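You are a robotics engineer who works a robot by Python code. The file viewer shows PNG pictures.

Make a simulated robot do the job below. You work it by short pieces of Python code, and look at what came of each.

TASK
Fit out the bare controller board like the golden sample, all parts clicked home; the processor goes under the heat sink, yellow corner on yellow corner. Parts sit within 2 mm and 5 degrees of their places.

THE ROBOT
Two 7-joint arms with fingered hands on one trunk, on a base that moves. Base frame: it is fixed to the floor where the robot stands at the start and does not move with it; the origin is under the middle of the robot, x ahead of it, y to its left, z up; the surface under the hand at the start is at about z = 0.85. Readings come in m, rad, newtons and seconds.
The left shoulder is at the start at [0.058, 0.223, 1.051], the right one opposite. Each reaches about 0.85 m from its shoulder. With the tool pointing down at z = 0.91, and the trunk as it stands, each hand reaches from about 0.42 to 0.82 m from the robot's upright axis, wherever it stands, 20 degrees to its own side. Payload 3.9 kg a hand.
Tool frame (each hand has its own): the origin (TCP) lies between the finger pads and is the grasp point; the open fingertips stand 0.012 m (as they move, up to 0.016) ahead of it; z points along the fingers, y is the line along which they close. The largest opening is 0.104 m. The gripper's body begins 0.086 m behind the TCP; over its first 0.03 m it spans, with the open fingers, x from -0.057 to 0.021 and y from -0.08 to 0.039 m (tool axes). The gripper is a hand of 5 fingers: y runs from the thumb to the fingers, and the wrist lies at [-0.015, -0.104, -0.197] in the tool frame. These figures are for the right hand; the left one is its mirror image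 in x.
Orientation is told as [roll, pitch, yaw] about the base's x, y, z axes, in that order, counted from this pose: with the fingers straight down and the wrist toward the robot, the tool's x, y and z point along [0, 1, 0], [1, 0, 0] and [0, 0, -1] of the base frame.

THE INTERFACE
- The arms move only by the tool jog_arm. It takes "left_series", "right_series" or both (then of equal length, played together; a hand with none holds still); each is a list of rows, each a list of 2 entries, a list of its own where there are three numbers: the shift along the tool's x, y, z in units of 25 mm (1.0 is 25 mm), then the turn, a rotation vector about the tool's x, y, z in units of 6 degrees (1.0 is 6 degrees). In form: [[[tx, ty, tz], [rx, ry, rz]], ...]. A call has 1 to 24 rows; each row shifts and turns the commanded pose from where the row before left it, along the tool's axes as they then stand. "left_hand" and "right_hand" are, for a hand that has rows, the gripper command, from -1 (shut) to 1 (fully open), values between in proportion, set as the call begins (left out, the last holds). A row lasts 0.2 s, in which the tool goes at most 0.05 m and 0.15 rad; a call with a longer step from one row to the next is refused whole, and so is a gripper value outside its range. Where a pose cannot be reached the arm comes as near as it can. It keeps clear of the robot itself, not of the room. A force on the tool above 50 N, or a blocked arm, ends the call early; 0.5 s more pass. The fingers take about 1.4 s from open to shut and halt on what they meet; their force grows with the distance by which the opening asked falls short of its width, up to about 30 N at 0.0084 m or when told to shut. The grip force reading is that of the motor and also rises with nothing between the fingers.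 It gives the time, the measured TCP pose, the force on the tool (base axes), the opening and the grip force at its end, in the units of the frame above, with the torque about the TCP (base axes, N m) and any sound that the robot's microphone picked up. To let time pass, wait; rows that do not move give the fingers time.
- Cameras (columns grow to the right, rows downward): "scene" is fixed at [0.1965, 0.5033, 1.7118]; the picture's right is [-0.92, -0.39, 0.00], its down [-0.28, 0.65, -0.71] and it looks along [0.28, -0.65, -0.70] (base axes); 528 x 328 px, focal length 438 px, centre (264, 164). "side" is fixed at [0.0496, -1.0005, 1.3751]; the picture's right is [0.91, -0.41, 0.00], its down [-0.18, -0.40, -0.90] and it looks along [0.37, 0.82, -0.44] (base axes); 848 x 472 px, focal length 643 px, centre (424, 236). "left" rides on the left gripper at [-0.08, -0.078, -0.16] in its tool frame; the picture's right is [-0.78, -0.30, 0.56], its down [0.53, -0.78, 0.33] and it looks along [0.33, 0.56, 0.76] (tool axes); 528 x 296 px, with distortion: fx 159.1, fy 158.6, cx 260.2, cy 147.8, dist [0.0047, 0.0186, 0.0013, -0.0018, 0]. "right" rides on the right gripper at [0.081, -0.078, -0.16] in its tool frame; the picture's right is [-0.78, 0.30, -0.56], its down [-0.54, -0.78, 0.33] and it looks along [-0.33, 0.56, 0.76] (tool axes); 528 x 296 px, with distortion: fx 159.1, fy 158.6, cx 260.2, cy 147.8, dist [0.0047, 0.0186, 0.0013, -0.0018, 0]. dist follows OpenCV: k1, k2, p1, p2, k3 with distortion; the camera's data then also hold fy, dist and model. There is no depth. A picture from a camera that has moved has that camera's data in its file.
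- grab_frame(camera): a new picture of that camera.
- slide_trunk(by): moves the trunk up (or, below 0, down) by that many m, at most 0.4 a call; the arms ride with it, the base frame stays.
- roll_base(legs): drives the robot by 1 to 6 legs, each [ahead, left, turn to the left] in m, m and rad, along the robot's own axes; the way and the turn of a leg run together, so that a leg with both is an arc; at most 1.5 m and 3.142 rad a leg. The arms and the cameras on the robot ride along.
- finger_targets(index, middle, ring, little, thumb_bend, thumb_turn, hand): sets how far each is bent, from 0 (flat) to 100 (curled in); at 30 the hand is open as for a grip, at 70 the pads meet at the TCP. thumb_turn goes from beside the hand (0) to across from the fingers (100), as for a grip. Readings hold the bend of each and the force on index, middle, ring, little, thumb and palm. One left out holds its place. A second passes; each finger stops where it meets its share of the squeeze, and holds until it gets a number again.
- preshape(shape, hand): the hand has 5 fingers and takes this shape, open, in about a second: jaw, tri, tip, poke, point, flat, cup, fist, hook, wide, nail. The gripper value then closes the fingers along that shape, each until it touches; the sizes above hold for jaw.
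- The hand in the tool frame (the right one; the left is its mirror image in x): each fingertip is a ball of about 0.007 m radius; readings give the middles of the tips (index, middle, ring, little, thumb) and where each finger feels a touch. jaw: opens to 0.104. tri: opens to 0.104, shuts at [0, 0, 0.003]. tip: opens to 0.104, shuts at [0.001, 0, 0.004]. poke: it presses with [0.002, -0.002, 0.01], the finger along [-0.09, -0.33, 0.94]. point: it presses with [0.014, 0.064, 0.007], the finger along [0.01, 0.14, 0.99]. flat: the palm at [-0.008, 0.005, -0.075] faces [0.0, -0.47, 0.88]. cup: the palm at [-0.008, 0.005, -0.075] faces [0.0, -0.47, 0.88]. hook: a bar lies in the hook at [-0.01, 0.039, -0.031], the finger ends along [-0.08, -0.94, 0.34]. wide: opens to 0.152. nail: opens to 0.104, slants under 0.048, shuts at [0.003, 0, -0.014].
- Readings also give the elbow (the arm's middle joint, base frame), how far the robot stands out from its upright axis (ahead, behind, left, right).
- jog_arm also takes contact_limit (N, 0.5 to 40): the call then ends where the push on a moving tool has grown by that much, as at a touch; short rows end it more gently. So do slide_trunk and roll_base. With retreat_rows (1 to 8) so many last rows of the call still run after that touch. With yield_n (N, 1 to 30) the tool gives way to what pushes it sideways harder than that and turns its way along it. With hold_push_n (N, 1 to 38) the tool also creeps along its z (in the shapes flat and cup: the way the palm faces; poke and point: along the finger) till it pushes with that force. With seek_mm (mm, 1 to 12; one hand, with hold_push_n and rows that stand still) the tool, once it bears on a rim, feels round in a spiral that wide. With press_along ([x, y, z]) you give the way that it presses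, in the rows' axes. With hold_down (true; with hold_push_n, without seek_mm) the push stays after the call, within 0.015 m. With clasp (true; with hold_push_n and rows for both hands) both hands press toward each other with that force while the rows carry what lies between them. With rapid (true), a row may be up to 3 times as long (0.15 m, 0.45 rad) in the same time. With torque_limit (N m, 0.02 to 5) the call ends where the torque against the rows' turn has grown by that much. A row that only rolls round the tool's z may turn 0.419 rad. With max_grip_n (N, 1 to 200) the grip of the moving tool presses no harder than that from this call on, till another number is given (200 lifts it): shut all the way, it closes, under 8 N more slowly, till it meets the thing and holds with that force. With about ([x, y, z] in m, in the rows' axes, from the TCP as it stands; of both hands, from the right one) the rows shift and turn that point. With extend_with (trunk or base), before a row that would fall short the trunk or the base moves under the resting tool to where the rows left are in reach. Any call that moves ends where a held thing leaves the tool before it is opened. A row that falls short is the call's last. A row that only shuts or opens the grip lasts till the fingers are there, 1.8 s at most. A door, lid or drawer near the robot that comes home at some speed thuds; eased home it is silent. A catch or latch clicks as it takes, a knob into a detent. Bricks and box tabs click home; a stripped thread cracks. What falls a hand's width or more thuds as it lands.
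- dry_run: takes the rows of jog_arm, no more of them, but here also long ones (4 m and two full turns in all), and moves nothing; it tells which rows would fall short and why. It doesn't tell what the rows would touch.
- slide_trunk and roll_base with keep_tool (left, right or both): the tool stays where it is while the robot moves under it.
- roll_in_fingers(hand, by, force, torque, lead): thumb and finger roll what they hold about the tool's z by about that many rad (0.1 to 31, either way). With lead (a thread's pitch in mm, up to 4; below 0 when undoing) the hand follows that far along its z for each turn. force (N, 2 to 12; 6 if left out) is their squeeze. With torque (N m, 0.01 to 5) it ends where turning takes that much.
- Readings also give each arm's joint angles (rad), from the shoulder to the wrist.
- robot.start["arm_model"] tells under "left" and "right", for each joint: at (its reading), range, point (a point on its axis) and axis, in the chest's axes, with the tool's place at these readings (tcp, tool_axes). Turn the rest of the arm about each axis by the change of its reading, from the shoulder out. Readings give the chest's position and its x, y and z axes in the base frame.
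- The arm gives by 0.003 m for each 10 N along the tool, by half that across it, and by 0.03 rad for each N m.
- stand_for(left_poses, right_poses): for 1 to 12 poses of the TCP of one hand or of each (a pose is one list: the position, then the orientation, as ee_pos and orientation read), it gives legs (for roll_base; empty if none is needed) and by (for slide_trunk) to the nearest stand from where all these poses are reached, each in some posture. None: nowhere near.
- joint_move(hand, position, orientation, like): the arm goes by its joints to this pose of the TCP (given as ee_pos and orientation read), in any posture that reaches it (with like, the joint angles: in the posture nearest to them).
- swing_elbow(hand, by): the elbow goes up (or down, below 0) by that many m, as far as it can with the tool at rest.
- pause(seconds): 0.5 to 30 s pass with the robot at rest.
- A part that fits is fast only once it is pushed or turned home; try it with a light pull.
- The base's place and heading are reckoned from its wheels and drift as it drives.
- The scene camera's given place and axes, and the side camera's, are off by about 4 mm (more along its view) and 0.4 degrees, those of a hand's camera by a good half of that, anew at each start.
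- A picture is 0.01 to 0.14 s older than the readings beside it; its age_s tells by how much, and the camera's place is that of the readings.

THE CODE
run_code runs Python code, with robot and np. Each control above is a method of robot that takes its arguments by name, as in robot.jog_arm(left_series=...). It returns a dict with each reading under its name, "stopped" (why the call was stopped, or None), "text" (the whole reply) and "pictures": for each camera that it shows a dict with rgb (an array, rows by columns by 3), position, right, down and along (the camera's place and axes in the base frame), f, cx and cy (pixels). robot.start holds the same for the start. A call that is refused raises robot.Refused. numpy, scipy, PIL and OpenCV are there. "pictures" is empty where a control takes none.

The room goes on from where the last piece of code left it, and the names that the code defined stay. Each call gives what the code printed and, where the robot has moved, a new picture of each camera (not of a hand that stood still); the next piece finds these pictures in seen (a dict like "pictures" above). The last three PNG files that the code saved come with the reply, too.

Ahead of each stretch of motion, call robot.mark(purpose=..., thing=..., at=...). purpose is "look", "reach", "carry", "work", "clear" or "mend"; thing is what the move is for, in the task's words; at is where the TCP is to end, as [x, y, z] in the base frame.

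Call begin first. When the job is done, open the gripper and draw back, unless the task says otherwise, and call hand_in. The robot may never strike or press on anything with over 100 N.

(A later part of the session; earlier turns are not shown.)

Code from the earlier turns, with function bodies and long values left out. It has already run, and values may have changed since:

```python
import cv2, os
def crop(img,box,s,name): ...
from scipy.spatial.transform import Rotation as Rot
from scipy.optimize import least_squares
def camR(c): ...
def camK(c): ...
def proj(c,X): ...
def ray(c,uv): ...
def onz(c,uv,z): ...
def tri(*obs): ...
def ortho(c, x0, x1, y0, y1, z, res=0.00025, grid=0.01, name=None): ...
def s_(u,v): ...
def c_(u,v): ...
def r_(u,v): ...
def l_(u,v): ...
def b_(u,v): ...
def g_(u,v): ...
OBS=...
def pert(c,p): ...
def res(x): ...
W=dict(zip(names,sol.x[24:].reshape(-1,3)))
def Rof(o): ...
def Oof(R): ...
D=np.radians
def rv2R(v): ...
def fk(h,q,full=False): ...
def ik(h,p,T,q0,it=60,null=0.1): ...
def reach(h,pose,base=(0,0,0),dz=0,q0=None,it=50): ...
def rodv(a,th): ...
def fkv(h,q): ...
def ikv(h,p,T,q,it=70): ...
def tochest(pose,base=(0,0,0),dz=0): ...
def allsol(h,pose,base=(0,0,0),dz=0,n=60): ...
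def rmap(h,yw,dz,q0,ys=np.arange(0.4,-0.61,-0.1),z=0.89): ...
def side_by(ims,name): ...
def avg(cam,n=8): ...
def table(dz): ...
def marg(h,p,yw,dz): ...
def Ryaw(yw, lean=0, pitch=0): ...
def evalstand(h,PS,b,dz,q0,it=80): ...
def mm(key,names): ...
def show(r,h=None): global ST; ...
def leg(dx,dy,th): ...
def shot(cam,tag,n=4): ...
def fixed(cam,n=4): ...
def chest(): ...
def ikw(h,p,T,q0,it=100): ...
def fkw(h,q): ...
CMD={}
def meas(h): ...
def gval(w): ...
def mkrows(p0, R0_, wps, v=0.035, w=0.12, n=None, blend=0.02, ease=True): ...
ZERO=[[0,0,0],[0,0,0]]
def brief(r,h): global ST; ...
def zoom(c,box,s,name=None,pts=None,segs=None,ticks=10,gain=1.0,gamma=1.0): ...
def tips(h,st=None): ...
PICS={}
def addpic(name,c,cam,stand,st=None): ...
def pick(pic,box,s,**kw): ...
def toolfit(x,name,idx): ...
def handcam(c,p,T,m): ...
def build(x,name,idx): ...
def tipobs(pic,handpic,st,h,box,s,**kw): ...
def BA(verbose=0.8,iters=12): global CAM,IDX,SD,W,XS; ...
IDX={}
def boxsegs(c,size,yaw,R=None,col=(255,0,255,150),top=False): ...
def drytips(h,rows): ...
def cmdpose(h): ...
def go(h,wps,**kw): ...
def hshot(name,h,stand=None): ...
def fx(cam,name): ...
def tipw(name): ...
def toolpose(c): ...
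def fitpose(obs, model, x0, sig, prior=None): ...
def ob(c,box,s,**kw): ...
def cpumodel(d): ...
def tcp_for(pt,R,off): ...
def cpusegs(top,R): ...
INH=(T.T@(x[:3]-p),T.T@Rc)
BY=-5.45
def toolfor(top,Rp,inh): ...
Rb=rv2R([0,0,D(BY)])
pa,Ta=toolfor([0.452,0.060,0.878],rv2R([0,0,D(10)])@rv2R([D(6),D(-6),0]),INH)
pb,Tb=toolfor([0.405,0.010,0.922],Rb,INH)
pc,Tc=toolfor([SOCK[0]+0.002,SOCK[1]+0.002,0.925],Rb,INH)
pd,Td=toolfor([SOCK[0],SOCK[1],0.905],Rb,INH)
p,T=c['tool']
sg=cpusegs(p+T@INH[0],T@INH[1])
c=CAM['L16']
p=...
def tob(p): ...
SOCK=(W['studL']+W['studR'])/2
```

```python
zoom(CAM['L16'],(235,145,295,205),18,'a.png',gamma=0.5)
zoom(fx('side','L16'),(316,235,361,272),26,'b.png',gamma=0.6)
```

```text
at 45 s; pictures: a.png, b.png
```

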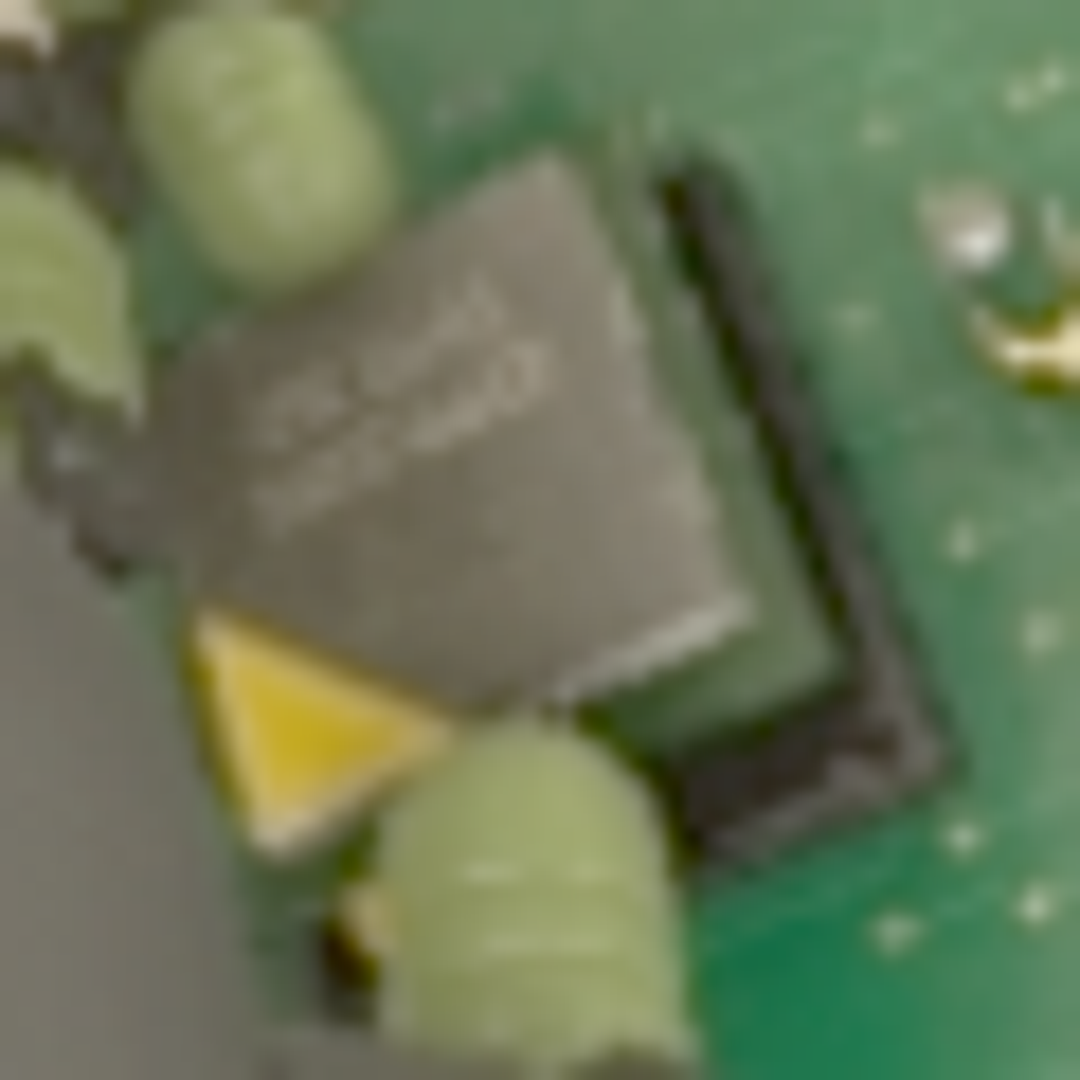

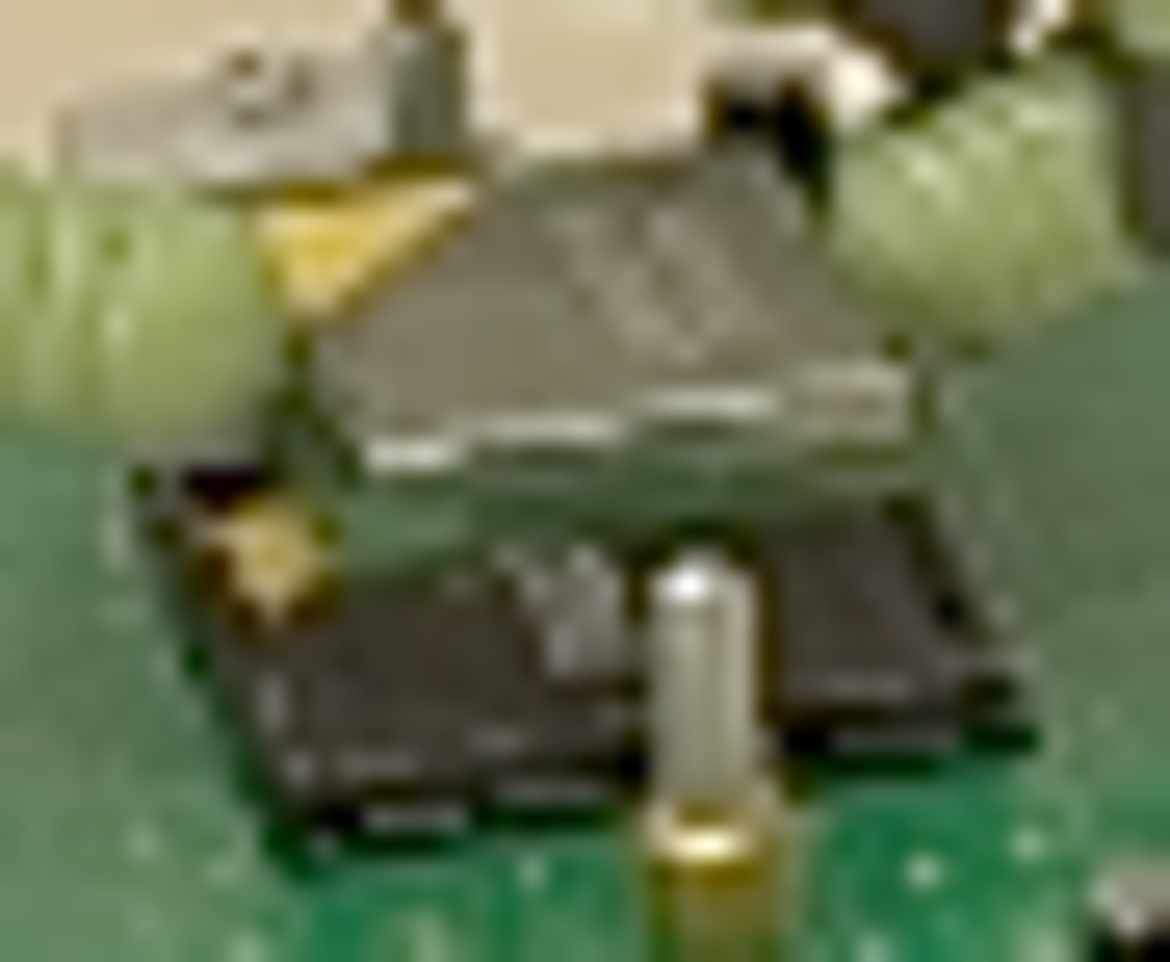

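```python
obs=ob(CAM['L16'],(235,145),18,lNL=(262,862),lNR=(752,618),lFR=(560,140),sFR=(632,105),bNR=(850,672))+ob(CAM['side'],(316,235),26,lNL=(245,212),lNR=(365,460),lFR=(905,380),lFL=(768,140),bNR=(325,585))
x=fitpose(obs,cpumodel,np.array([0.301,-0.1,0.905,0,0,-0.09,0.0334,0.0398,0.0033,0.002]),np.array([1,1,1,1,1,1,0.0003,0.0003,0.0005,0.0003])); print(x)
Rc=rv2R(x[3:6]); print('rpy',np.degrees(Rot.from_matrix(Rc).as_euler('xyz')),'board',tob(x[:3]))
p,T=CAM['L16']['tool']; print('in tool',T.T@(x[:3]-p),INH[0]); print(p,CMD['left'][0])
for t in ST['left_touch']: 
    if t is not None and len(t)==3: print('touch in cpu frame',Rc.T@(p+T@np.array(t)-x[:3]))
def frb(x,y,z): return np.array([SOCK[0],SOCK[1],0])+rv2R([0,0,D(BY)])@np.array([x,y,z])/1000
sg=cpusegs(x[:3],Rc)+boxsegs(frb(0,0,884.75),[0.047,0.047,0.0055],BY,col=(255,255,0,150))
side_by([zoom(fx('side','L16'),(316,235,361,272),16,segs=sg,gamma=0.6),zoom(CAM['L16'],(235,145,295,205),12,segs=sg,gamma=0.5)],'a.png')
```

```text
res [[0.0, -0.8], [0.0, 0.1], [0.5, 0.4], [-0.7, 0.1], [0.1, -0.2], [-0.1, 0.1], [-0.1, 0.0], [-0.1, -0.1], [0.1, -0.1], [0.1, -0.2]]
sd [ 0.2  0.3  0.4 16.5 14.9 10.2  0.3  0.3  0.6  0.3]
[ 0.3014 -0.1035  0.9088  0.0269  0.0112 -0.0843  0.0336  0.04    0.004   0.0021]
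rpy [ 1.5149  0.707  -4.8234] board [  0.5  -2.9 908.8]
in tool [-0.0034 -0.0013 -0.0148] [-0.0011 -0.0001 -0.0123]
[ 0.3019 -0.1023  0.8936] [ 0.3009 -0.1016  0.8927]
touch in cpu frame [ 0.0211  0.0013 -0.0069]
touch in cpu frame [-0.0191  0.0032 -0.0078]
at 45 s; pictures: a.png
```

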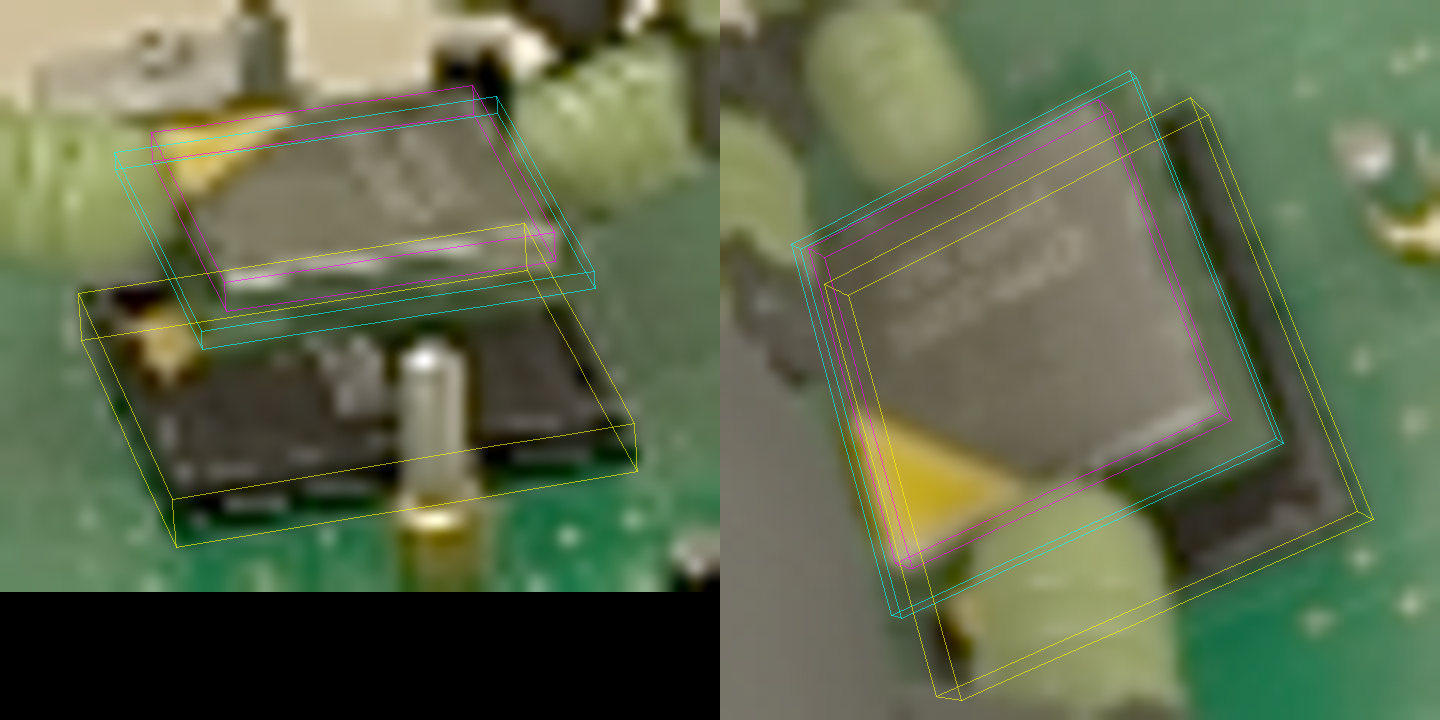

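```python
p,R=CMD['left']; d=rv2R([0,0,D(BY)])@np.array([-0.0004,0.0023,0]); R2=rv2R([0,0,D(-0.5)])@R
r=go('left',[(p+d+[0,0,-0.007],R2)],v=0.004,n=3)
p,R=CMD['left']
r=go('left',[(p+[0,0,-0.012],R)],v=0.0012,contact_limit=1.5,ease=False)
c=hshot('L17','left')
zoom(CAM['L17'],(230,140,300,210),16,'a.png',gamma=0.5)
zoom(fx('side','L17'),(316,238,361,275),26,'b.png',gamma=0.6)
```

```text
stopped: None | t: 45.5 | ee_pos: [0.3012, -0.0998, 0.8874] | orientation: [-0.139, 0.055, -0.062] | contact_force: [-0.4, 0.5, -0.8] | moment: [0.01, 0.01, 0.03] | gripper_width: 0.0333 | gripper_force: 5.0 | bend: [69.0, 100.0, 100.0, 100.0, 48.0, 100.0] | finger forces: [8.5, 0.0, 0.0, 0.0, 3.9, 0.0] | fingertips: [[-0.003, 0.024, -0.0132], [0.0091, -0.0028, -0.057], [0.0252, -0.005, -0.0636], [0.0375, -0.0062, -0.0697], [-0.0023, -0.0252, -0.0153]] | touch: [[-0.0009, 0.0199, -0.0091], -, -, -, [0.0002, -0.0201, -0.0066]] | joint angles: [2.047, 0.4, -1.777, 2.033, 1.208, -1.539, 2.121] | left joints allow a turn about the tool's z of: [4.538, -1.222]
  miss mm [ 0.4 -0.5  1.7] deg [0.   0.09 0.36] rows 3
stopped: stopped in row 7 (left hand): the force on the tool changed by as much as was asked; the commanded pose now lies on the row's line, as far along as the tool got | t: 47.4 | ee_pos: [0.3019, -0.0996, 0.8802] | orientation: [-0.139, 0.054, -0.062] | contact_force: [-0.4, -0.6, -0.5] | moment: [-0.03, -0.04, 0.03] | gripper_width: 0.0332 | gripper_force: 4.5 | bend: [70.0, 100.0, 100.0, 100.0, 48.0, 100.0] | finger forces: [9.7, 0.0, 0.0, 0.0, 4.1, 0.0] | fingertips: [[-0.0018, 0.0235, -0.0141], [0.0091, -0.0028, -0.057], [0.0252, -0.005, -0.0636], [0.0375, -0.0062, -0.0697], [-0.0009, -0.0248, -0.0146]] | touch: [[-0.0012, 0.0199, -0.0089], -, -, -, [0.0018, -0.0202, -0.0072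]] | joint angles: [2.037, 0.4, -1.782, 2.035, 1.194, -1.538, 2.128] | left joints allow a turn about the tool's z of: [4.538, -1.222] | stopped in row 7 (left hand): the force on the tool changed by as much as was asked; the commanded pose now lies on the row's line, as far along as the tool got
  miss mm [ 1.1 -0.3  6.5] deg [0.   0.03 0.36] rows 11
  cmd now [ 0.3011 -0.0992  0.881 ] [-7.99  3.05 -3.89]
at 47 s; pictures: scene, left, side, a.png, b.png
```

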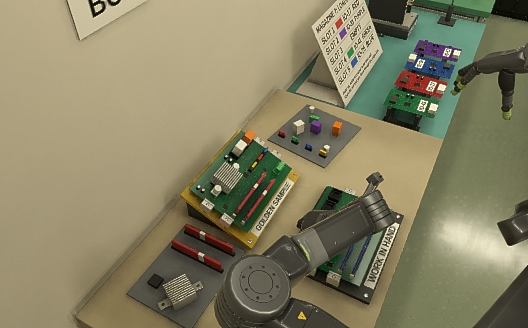

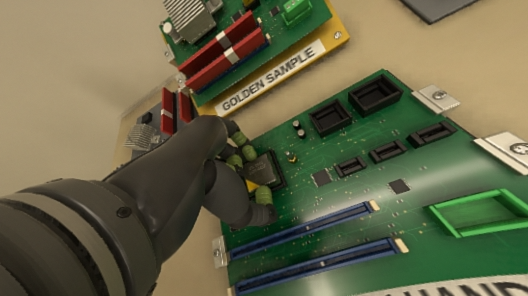

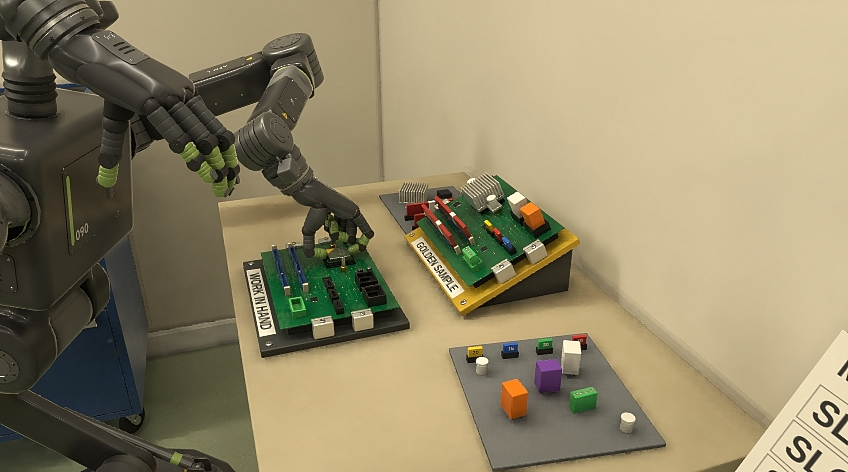

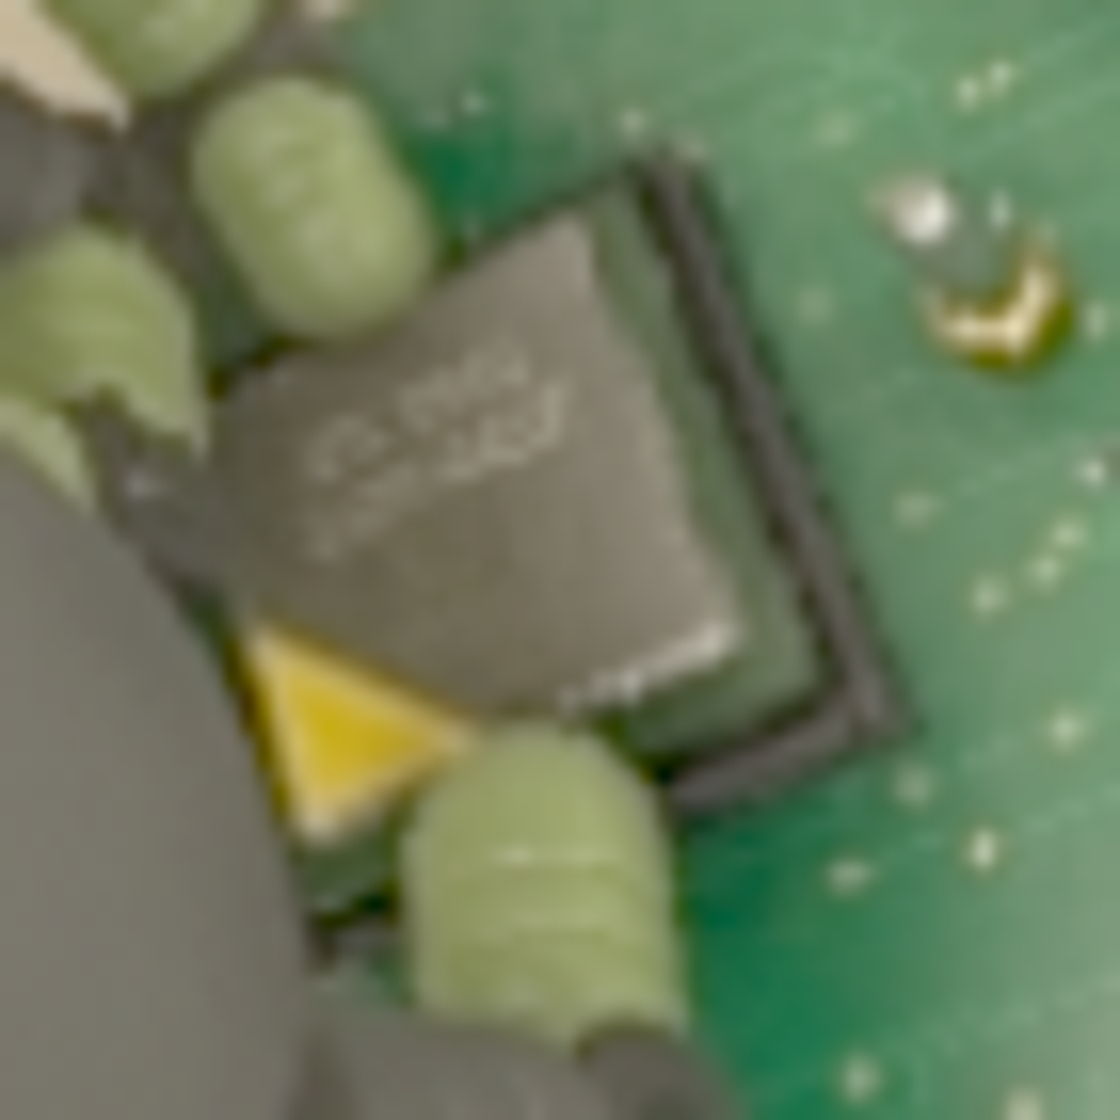

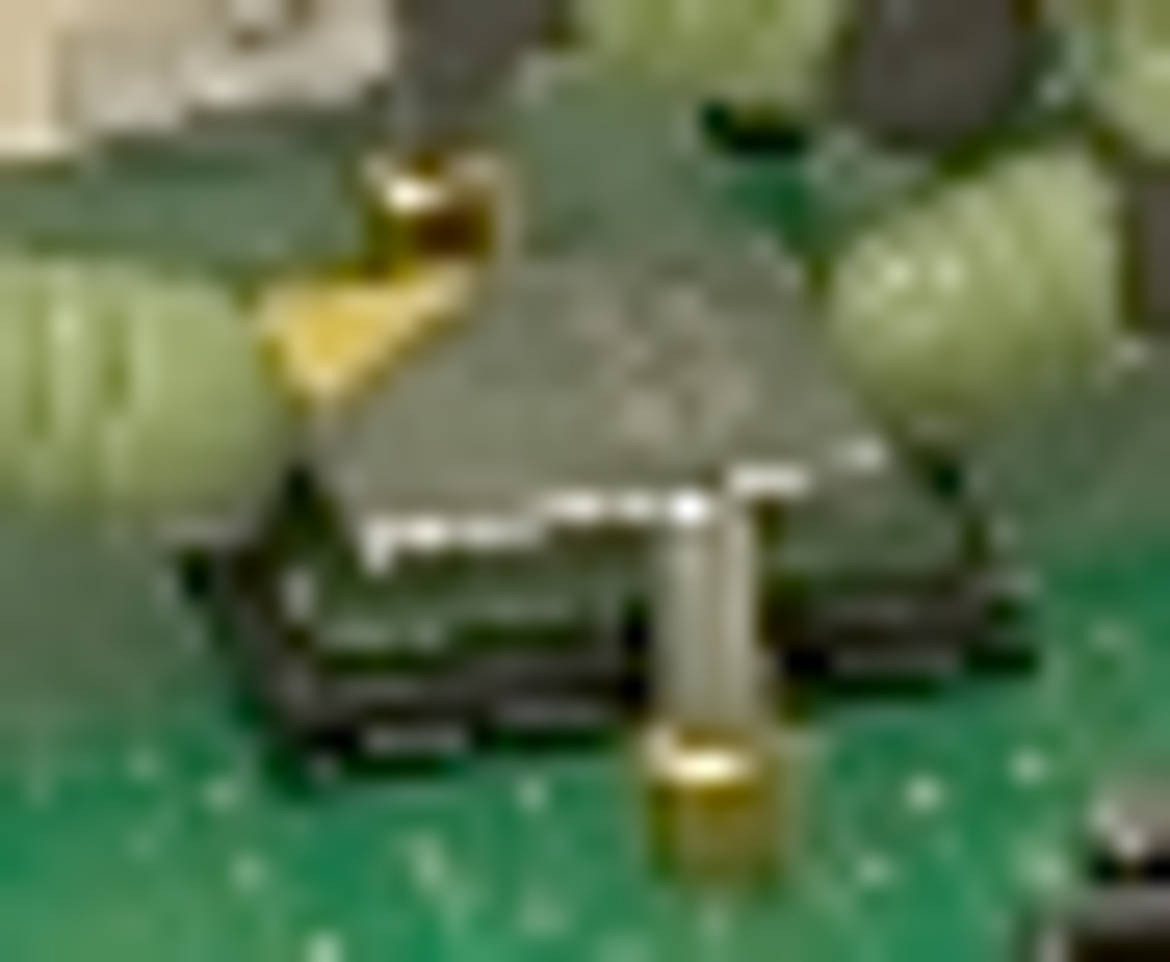

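```python
def gray(c): return cv2.GaussianBlur(c['rgb'].astype(np.float32).mean(2),(0,0),0.5)
def matchpt(cref,cnew,X,half=6,search=5,up=3):
    uv=proj(cnew,X); H,Wd=cnew['rgb'].shape[:2]
    if not(half+search<uv[0]<Wd-half-search and half+search<uv[1]<H-half-search): return None
    g=np.arange(-half*up,half*up+1)/up
    # plane points seen around uv in the new view
    e=0.002; Jm=np.c_[proj(cnew,X+[e,0,0])-uv,proj(cnew,X+[0,e,0])-uv]/e; Ji=np.linalg.inv(Jm)
    U,V=np.meshgrid(g,g); d=np.stack([U,V],-1)@Ji.T; Pw=X+np.concatenate([d,np.zeros(d.shape[:2]+(1,))],-1)
    m=proj(cref,Pw).astype(np.float32)-0.5
    if m.min()<1 or m[...,0].max()>cref['rgb'].shape[1]-2 or m[...,1].max()>cref['rgb'].shape[0]-2: return None
    if 'g' not in cref: cref['g']=gray(cref)
    if 'g' not in cnew: cnew['g']=gray(cnew)
    t=cv2.remap(cref['g'],m[...,0],m[...,1],cv2.INTER_CUBIC)
    g2=np.arange(-(half+search)*up,(half+search)*up+1)/up; U,V=np.meshgrid(g2,g2)
    s=cv2.remap(cnew['g'],(U+uv[0]-0.5).astype(np.float32),(V+uv[1]-0.5).astype(np.float32),cv2.INTER_CUBIC)
    hp=lambda a:a-cv2.GaussianBlur(a,(0,0),3*up)
    t=hp(t); s=hp(s)
    if t.std()<1.5: return None
    r_=cv2.matchTemplate(s,t,cv2.TM_CCOEFF_NORMED); iy,ix=np.unravel_index(r_.argmax(),r_.shape)
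    if not(0<iy<r_.shape[0]-1 and 0<ix<r_.shape[1]-1): return None
    sub=lambda a,b,c_:0.5*(a-c_)/(a-2*b+c_)
    return uv+(np.array([ix+sub(*r_[iy,ix-1:ix+2]),iy+sub(*r_[iy-1:iy+2,ix])])/up-search),float(r_[iy,ix])
def inhandmask(c,uv):
    return (uv[0]<290 and uv[1]>105) if c['cam']=='left' else (uv[0]>232 and uv[1]>105)
FEAT=[]
def addfeat(ref,z,region,avoid=(),n=150,test=None):
    c=CAM[ref]; g=gray(c); pts=cv2.goodFeaturesToTrack(g-cv2.GaussianBlur(g,(0,0),3),1500,0.0008,5)[:,0]+0.5; k=0
    for uv in pts:
        if c['cam'] in('left','right') and inhandmask(c,uv): continue
        X=onz(c,uv,z)
        if region(X) and all(np.linalg.norm(proj(c,a)-uv)>6 for a in avoid): FEAT.append((ref,X)); k+=1
    print('features',k)
def solidpts():
    o=[]
    for (x,y,sx,sy,z) in [(0,0,47,47,887.5),(0,41,8,8,908),(0,-41,8,8,908),(22.2,-95.3,27,33,897.5),(22.2,-139.8,27,33,897.5),(-32.5,-86.4,11,23,891.5),(-32.5,-118,11,23,891.5),(-32.5,-150,11,23,891.5),(-87.7,-131.5,19,37,894),(-67.3,-11.5,10,148,892),(-94.2,-11.5,10,148,892),(28,-62,22,8,893),(31,56,22,8,893),(-30.5,-58.7,14,14,884),(-60.6,-109.8,10,10,884)]:
        for a in np.arange(-sx/2,sx/2+1,3):
            for b in np.arange(-sy/2,sy/2+1,3):
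                for zz in(882,(882+z)/2,z): o.append(frb(x+a,y+b,zz))
    return np.array(o)
def addpcb(ref):
    c=CAM[ref]; g=gray(c); pts=cv2.goodFeaturesToTrack(g-cv2.GaussianBlur(g,(0,0),3),3000,0.0003,5)[:,0]+0.5; av=proj(c,solidpts()); k=0
    for uv in pts:
        if inhandmask(c,uv): continue
        X=onz(c,uv,0.882); b=tob(X)
        if -112<b[0]<47 and -160<b[1]<62 and np.linalg.norm(av-uv,axis=1).min()>5: FEAT.append((ref,X)); k+=1
    print('features',k)
def register(name,extra=True,sp=0.001,sr=0.003,thr=0.75,show_=False,refs=None):
    c=CAM[name]; h=c['cam']; m=XS[IDX[h]:IDX[h]+6]; p0,T0=toolfit(XS,name,{k:v for k,v in IDX.items() if k!=name}); obs=[]
    for it in range(2):
        obs=[]
        for ref,X in FEAT:
            if ref==name or inhandmask(c,proj(c,X)): continue
            o=matchpt(CAM[ref],c,X,search=5 if it==0 else 3)
            if o and o[1]>thr: obs.append((X,o[0]))
        for k in (W if extra else []):
            if inhandmask(c,proj(c,W[k])) or k.startswith(SKIP): continue
            best=None
            for ref in OBS[k]:
                if ref==name or CAM[ref]['cam'] not in('left','right'): continue
                a=CAM[ref]['position']-W[k]; b=c['position']-W[k]; ang=np.degrees(np.arccos(min(1,a@b/np.linalg.norm(a)/np.linalg.norm(b))))
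                if ang<14 and np.linalg.norm(a)<1.6*np.linalg.norm(b) and (best is None or ang<best[0]): best=(ang,ref)
            if best:
                o=matchpt(CAM[best[1]],c,W[k],half=5,search=5 if it==0 else 3)
                if o and o[1]>0.85: obs.append((W[k],o[0]))
        if len(obs)<4: print('too few matches',len(obs)); return c
        X=np.array([o[0] for o in obs]); uv=np.array([o[1] for o in obs])
        f=lambda x:np.r_[((proj(handcam(c,p0+x[:3],rv2R(x[3:])@T0,m),X)-uv)/0.3).ravel(),x[:3]/sp,x[3:]/sr]
        s=least_squares(f,np.zeros(6),loss='cauchy',x_scale=0.001); c=handcam(c,p0+s.x[:3],rv2R(s.x[3:])@T0,m)
    e=np.linalg.norm(proj(c,X)-uv,axis=1)
    print('registered',name,len(obs),'pts, median px',round(float(np.median(e)),2),'shift mm',np.round(s.x[:3]*1000,1),'mrad',np.round(s.x[3:]*1000,1),'tcp',c['tool'][0],'- cmd',None if PICS[name].get('cmd') is None else np.round((c['tool'][0]-PICS[name]['cmd'][0])*1000,1))
    CAM[name]=c; return c
SKIP=('cpu','hs')
addpcb('L16'); c=register('L17')
obs=ob(c,(230,140),16,lNL=(305,848),lNR=(745,642),lFR=(583,205),sFR=(635,172),bNR=(832,692),sNL=(308,912))+ob(CAM['side'],(316,238),26,lNL=(250,300),lNR=(370,538),lFR=(895,455),lFL=(775,232),bNR=(320,660))
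x=fitpose(obs,cpumodel,np.array([0.301,-0.1,0.895,0,0,-0.09,0.0334,0.0398,0.0035,0.002]),np.array([1,1,1,1,1,1,0.0003,0.0003,0.0005,0.0003])); print(x)
Rc=rv2R(x[3:6]); print('rpy',np.degrees(Rot.from_matrix(Rc).as_euler('xyz')),'board',tob(x[:3]))
p,T=c['tool']; print('in tool',T.T@(x[:3]-p))
for t in ST['left_touch']: 
    if t is not None and len(t)==3: print('touch board',tob(p+T@np.array(t)))
for z in(0.8875,0.889): print(z,[tob(onz(c,(230+u/16,140+v/16),z)) for u,v in((635,172),(832,692),(308,912),(680,140),(915,728),(318,965))])
```

```text
features 129
registered L17 122 pts, median px 0.16 shift mm [ 0.6 -0.7  0.4] mrad [-0.2  0.4 -0.2] tcp [ 0.3021 -0.1001  0.8811] - cmd [ 0.9 -0.9  0. ]
res [[0.2, -0.5], [-0.2, 0.0], [0.2, 0.5], [-0.2, 0.1], [0.0, -0.4], [-0.0, -0.2], [-0.2, 0.2], [-0.6, 0.0], [0.0, 0.1], [-0.1, -0.2], [-0.0, -0.1]]
sd [ 0.2  0.3  0.4 15.2 15.1  8.3  0.3  0.3  0.4  0.3]
[ 0.3013 -0.101   0.8964 -0.0053  0.0056 -0.1036  0.0338  0.0403  0.0039  0.0021]
rpy [-0.3223  0.3023 -5.9364] board [  0.1  -0.4 896.4]
in tool [-0.0031 -0.0016 -0.015 ]
touch board [ 21.2   1.3 888.9]
touch board [-19.1   2.8 889. ]
0.8875 [array([ 22.8, -19.8, 887.5]), array([-19.8, -19.4, 887.5]), array([-18.6,  22.4, 887.5]), array([ 23.4, -24. , 887.5]), array([-24.2, -23.8, 887.5]), array([-22.4,  22.7, 887.5])]
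0.889 [array([ 22. , -20.2, 889. ]), array([-20.2, -19.8, 889. ]), array([-19.1,  21.6, 889. ]), array([ 22.6, -24.3, 889. ]), array([-24.6, -24.1, 889. ]), array([-22.8,  21.9, 889. ])]
at 47 s; pictures: none, as the robot has not moved
```

```python
r=robot.jog_arm(left_series=[ZERO]*2,left_hand=gval(0.045)); brief(r,'left')
c=hshot('L18','left')
zoom(CAM['L18'],(230,140,300,210),16,'a.png',gamma=0.5)
zoom(fx('side','L18'),(316,238,361,275),26,'b.png',gamma=0.6)
```

```text
stopped: None | t: 49.1 | ee_pos: [0.3012, -0.0992, 0.8812] | orientation: [-0.136, 0.056, -0.071] | contact_force: [-0.8, 0.3, 0.0] | mean force: [-0.16, -0.04, 0.14] | moment: [0.02, 0.0, -0.05] | gripper_width: 0.0442 | gripper_force: 0.0 | bend: [61.0, 93.0, 97.0, 98.0, 40.0, 100.0] | finger forces: [0.1, 0.1, 0.0, 0.1, 0.1, 0.1] | fingertips: [[-0.001, 0.0298, -0.0135], [0.0076, -0.0032, -0.0479], [0.0263, -0.0074, -0.058], [0.0361, -0.0093, -0.0641], [-0.001, -0.0296, -0.0152]] | joint angles: [2.037, 0.403, -1.782, 2.039, 1.192, -1.534, 2.119] | left joints allow a turn about the tool's z of: [4.538, -1.222]
at 49 s; pictures: scene, left, side, a.png, b.png
```

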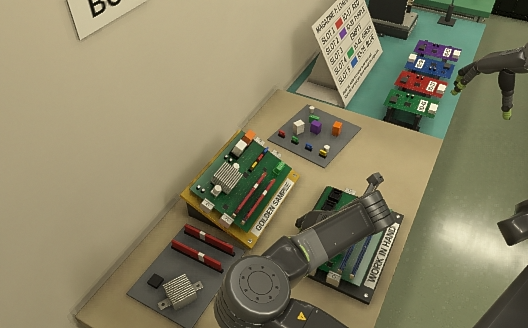

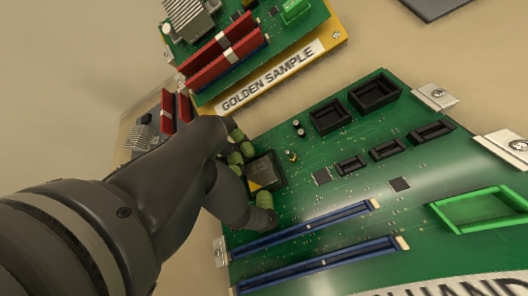

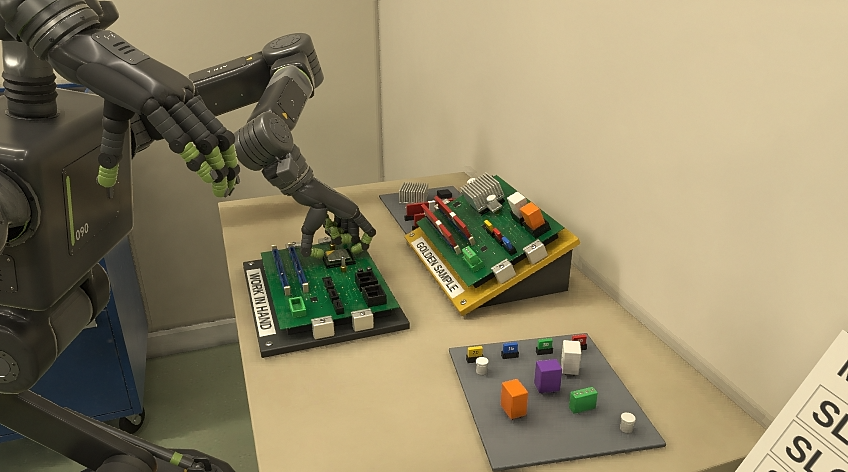

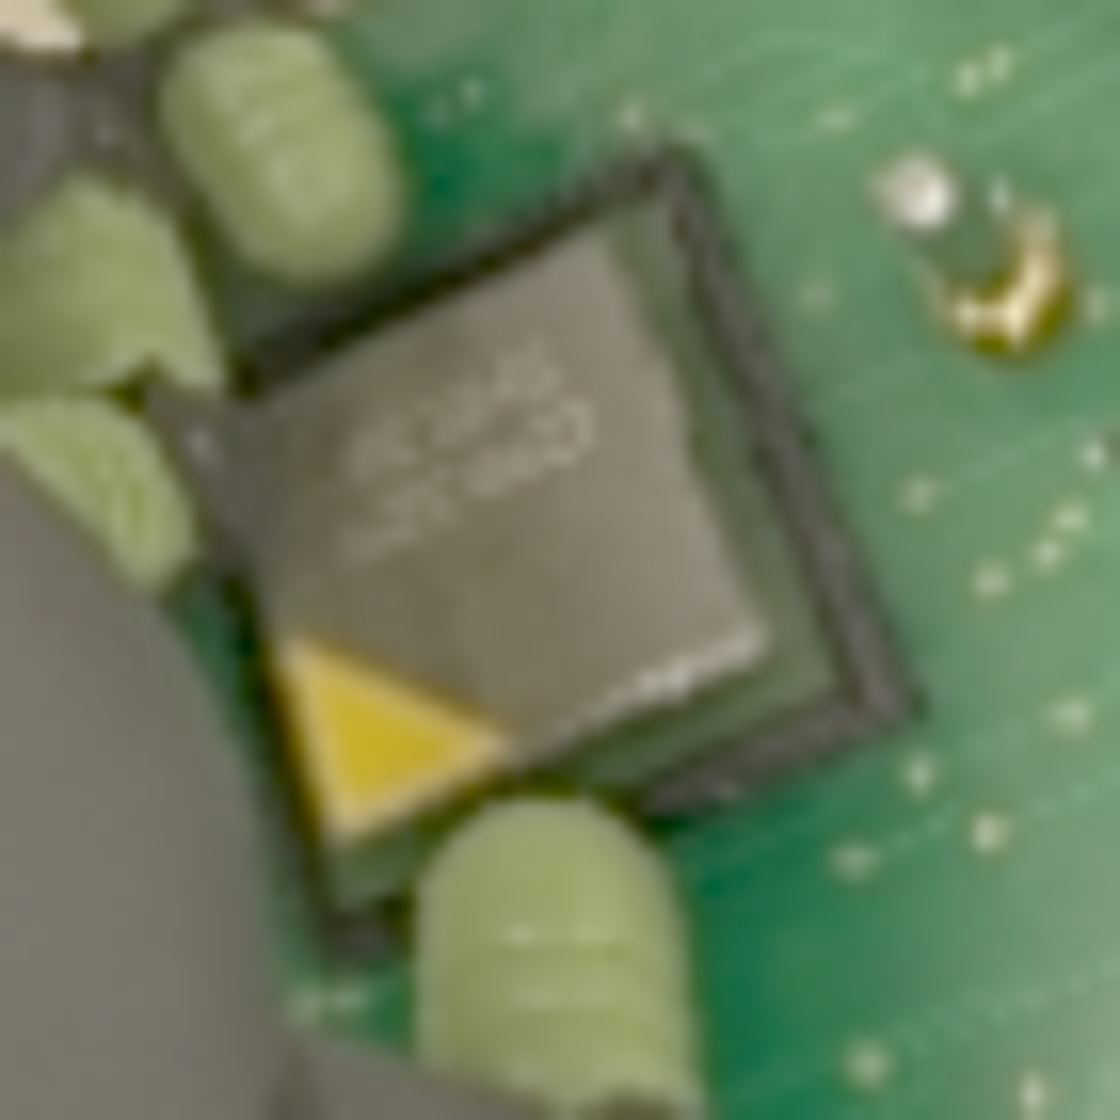

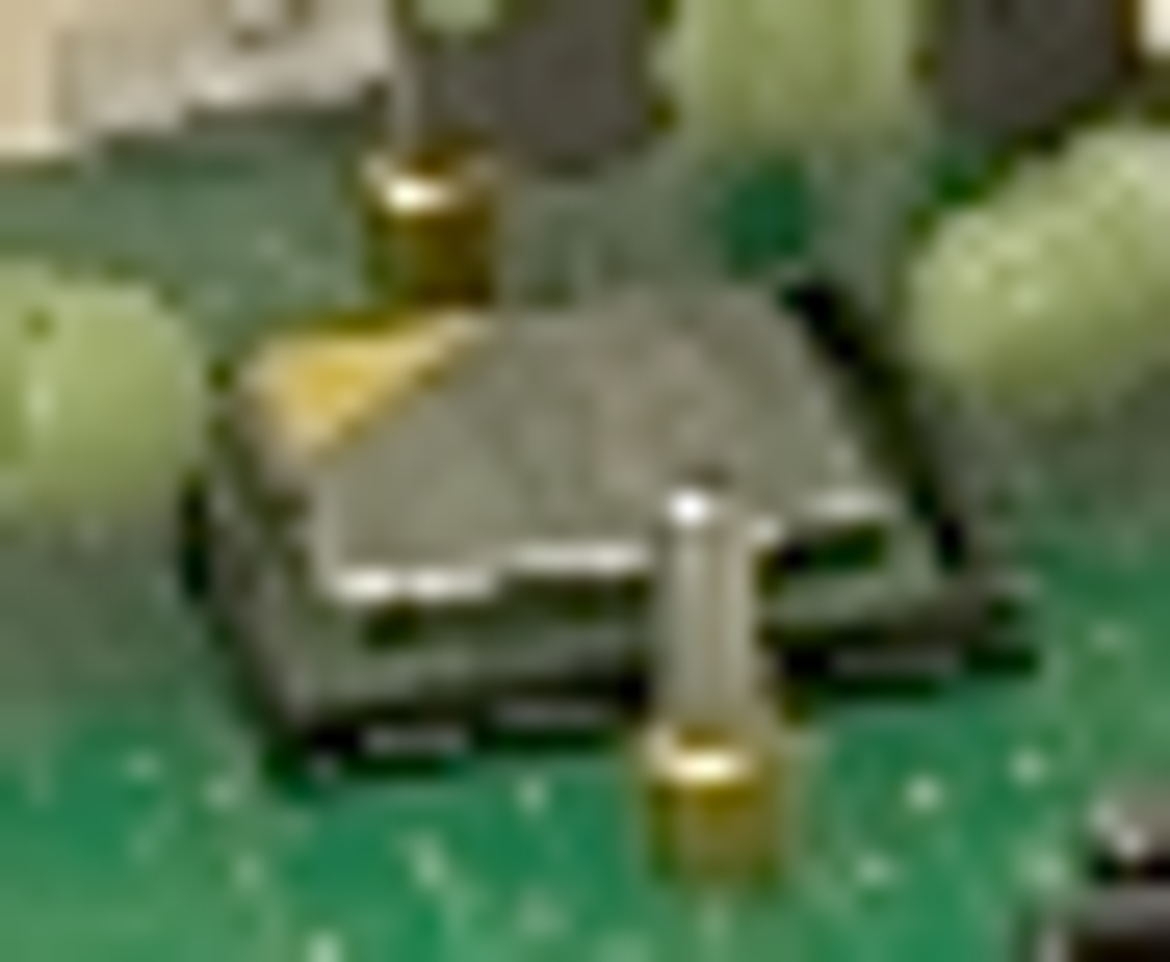

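```python
c=register('L18')
obs=ob(c,(230,140),16,lNL=(338,845),lNR=(772,648),lFR=(600,228),sFR=(668,195),sNR=(845,695),sNL=(338,908))+ob(CAM['side'],(316,238),26,lNL=(232,352),lNR=(335,590),lFR=(885,500),lFL=(770,285))
x=fitpose(obs,cpumodel,np.array([0.301,-0.1,0.893,0,0,-0.09,0.0334,0.0398,0.0035,0.002]),np.array([1,1,1,1,1,1,0.0003,0.0003,0.0005,0.0003])); print(x)
Rc=rv2R(x[3:6]); print('rpy',np.degrees(Rot.from_matrix(Rc).as_euler('xyz')),'board',tob(x[:3]))
# stand-off tops (brass shoulders) and the golden sample's stack
print('brass R',tob(tri((c,(230+1003/16,140+283/16)),(CAM['side'],(316+705/26,238+745/26)),(CAM['right'],(585/8,130+567/8)))[0]))
gx_=W['gpcbFL']-W['gpcbNL']; gx_/=np.linalg.norm(gx_); gy_=W['gnutL']-W['gnutR']; gy_-=gx_*(gy_@gx_); gy_/=np.linalg.norm(gy_); gz_=np.cross(gx_,gy_)
GR=np.array([gx_,gy_,gz_]); go_=(W['gnutL']+W['gnutR'])/2; go_=go_-gz_*((go_-(W['gpcbFL']+W['gpcbNL'])/2)@gz_)
for k in('gnutL','gnutR','gwhite','gorange','glab1','glab2','gclL1','gclR1','gclR2','gpcbNL'): print(k,np.round(GR@(W[k]-go_)*1000,1))
```

```text
registered L18 110 pts, median px 0.16 shift mm [ 0.5 -0.3 -0.2] mrad [-3.5  0.3  0.6] tcp [ 0.3016 -0.0995  0.8809] - cmd [ 0.5 -0.3 -0.2]
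res [[0.1, -0.0], [-0.2, 0.5], [1.0, 0.0], [-0.5, -0.1], [-0.0, -0.3], [0.1, 0.1], [0.3, -0.0], [0.1, -0.1], [-0.2, 0.4], [-0.1, -0.2]]
sd [ 0.2  0.3  0.4 16.  19.9 10.1  0.3  0.2  0.5  0.3]
[ 0.3003 -0.1012  0.8931 -0.0076  0.011  -0.1221  0.0337  0.0398  0.0038  0.002 ]
rpy [-0.4719  0.6001 -6.9969] board [ -0.9  -0.7 893.1]
brass R [ -0.5 -41.5 891.4]
gnutL [ 0.1 41.4 30.9]
gnutR [ -0.1 -41.4  30.9]
gwhite [ 23.5 -95.5  40.3]
gorange [  23.3 -140.7   40. ]
glab1 [-93.7 -27.7  33.5]
glab2 [-66.6 -27.9  33.4]
gclL1 [-4.1 76.   3.9]
gclR1 [  -4.1 -176.1    3.2]
gclR2 [ -59.7 -176.3    3.3]
gpcbNL [-115.9   68.7   -0. ]
at 49 s; pictures: none, as the robot has not moved
```

```python
Rn=Ryaw(BY,1.5); pc=frb(0.5,0.5,0)
robot.mark(purpose='work',thing='processor',at=[float(pc[0]),float(pc[1]),0.885])
r=go('left',[([pc[0],pc[1],0.894],Rn)],v=0.008,w=0.08,n=2)
r=go('left',[([pc[0],pc[1],0.8935],Rn),([pc[0],pc[1],0.891],Rn)],grip=gval(0.016),n=3,ease=False)
r=go('left',[([pc[0],pc[1],0.876],Rn)],v=0.0015,contact_limit=10,ease=False)
c=hshot('L19','left')
zoom(CAM['L19'],(230,140,300,210),14,'a.png',gamma=0.5)
zoom(fx('side','L19'),(316,238,361,275),26,'b.png',gamma=0.6)
```

```text
stopped: None | t: 50.1 | ee_pos: [0.3025, -0.0995, 0.8948] | orientation: [-0.001, 0.025, -0.093] | contact_force: [-0.4, -0.2, -0.3] | moment: [-0.01, 0.0, 0.0] | gripper_width: 0.0441 | gripper_force: 0.1 | bend: [61.0, 93.0, 95.0, 96.0, 40.0, 100.0] | finger forces: [0.0, 0.0, 0.0, 0.0, 0.0, 0.0] | fingertips: [[-0.001, 0.0298, -0.0135], [0.0076, -0.0032, -0.0479], [0.0247, -0.0071, -0.0558], [0.036, -0.0088, -0.0621], [-0.001, -0.0296, -0.0152]] | joint angles: [2.079, 0.319, -1.784, 1.96, 1.267, -1.618, 2.016] | left joints allow a turn about the tool's z of: [4.363, -1.745]
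  miss mm [0.8 0.7 0.8] deg [-0.06 -0.06  0.12] rows 2
stopped: None | t: 51.2 | ee_pos: [0.3011, -0.1019, 0.8909] | orientation: [-0.002, 0.025, -0.093] | contact_force: [-1.1, -0.2, -0.3] | moment: [0.01, -0.02, 0.01] | gripper_width: 0.0198 | gripper_force: 0.0 | bend: [73.0, 93.0, 95.0, 96.0, 50.0, 100.0] | finger forces: [0.1, 0.0, 0.1, 0.0, 0.1, 0.0] | fingertips: [[-0.0031, 0.015, -0.0139], [0.0076, -0.0042, -0.047], [0.0247, -0.0071, -0.0558], [0.0373, -0.0081, -0.0614], [-0.0016, -0.0205, -0.0154]] | joint angles: [2.073, 0.319, -1.787, 1.962, 1.26, -1.616, 2.021] | left joints allow a turn about the tool's z of: [4.363, -1.745]
  miss mm [-0.6 -1.7 -0.1] deg [-0.12 -0.06  0.12] rows 3
stopped: stopped in row 10 (left hand): the force on the tool changed by as much as was asked; the commanded pose now lies on the row's line, as far along as the tool got | t: 53.8 | ee_pos: [0.3026, -0.1021, 0.8856] | orientation: [-0.004, 0.023, -0.09] | contact_force: [0.6, -0.1, 2.8] | moment: [-0.05, -0.04, 0.03] | gripper_width: 0.0154 | gripper_force: 0.0 | bend: [73.0, 93.0, 95.0, 96.0, 50.0, 100.0] | finger forces: [3.2, 0.0, 0.0, 0.1, 0.0, 0.1] | fingertips: [[-0.0034, 0.015, -0.0135], [0.0094, -0.0033, -0.0471], [0.0257, -0.0071, -0.0552], [0.0373, -0.0081, -0.0614], [-0.0011, -0.0158, -0.0158]] | touch: [[-0.0057, 0.0126, -0.0062], -, -, -, -] | joint angles: [2.058, 0.318, -1.791, 1.962, 1.244, -1.614, 2.03] | left joints allow a turn about the tool's z of: [4.363, -1.396] | stopped in row 10 (left hand): the force on the tool changed by as much as was asked; the commanded pose now lies on the row's line, as far along as the tool got
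  miss mm [ 0.9 -1.9  9.6] deg [-0.24 -0.16  0.3 ] rows 10
  cmd now [ 0.3015 -0.1003  0.884 ] [ 0.01  1.5  -5.45]
at 54 s; pictures: scene, left, side, a.png, b.png
```

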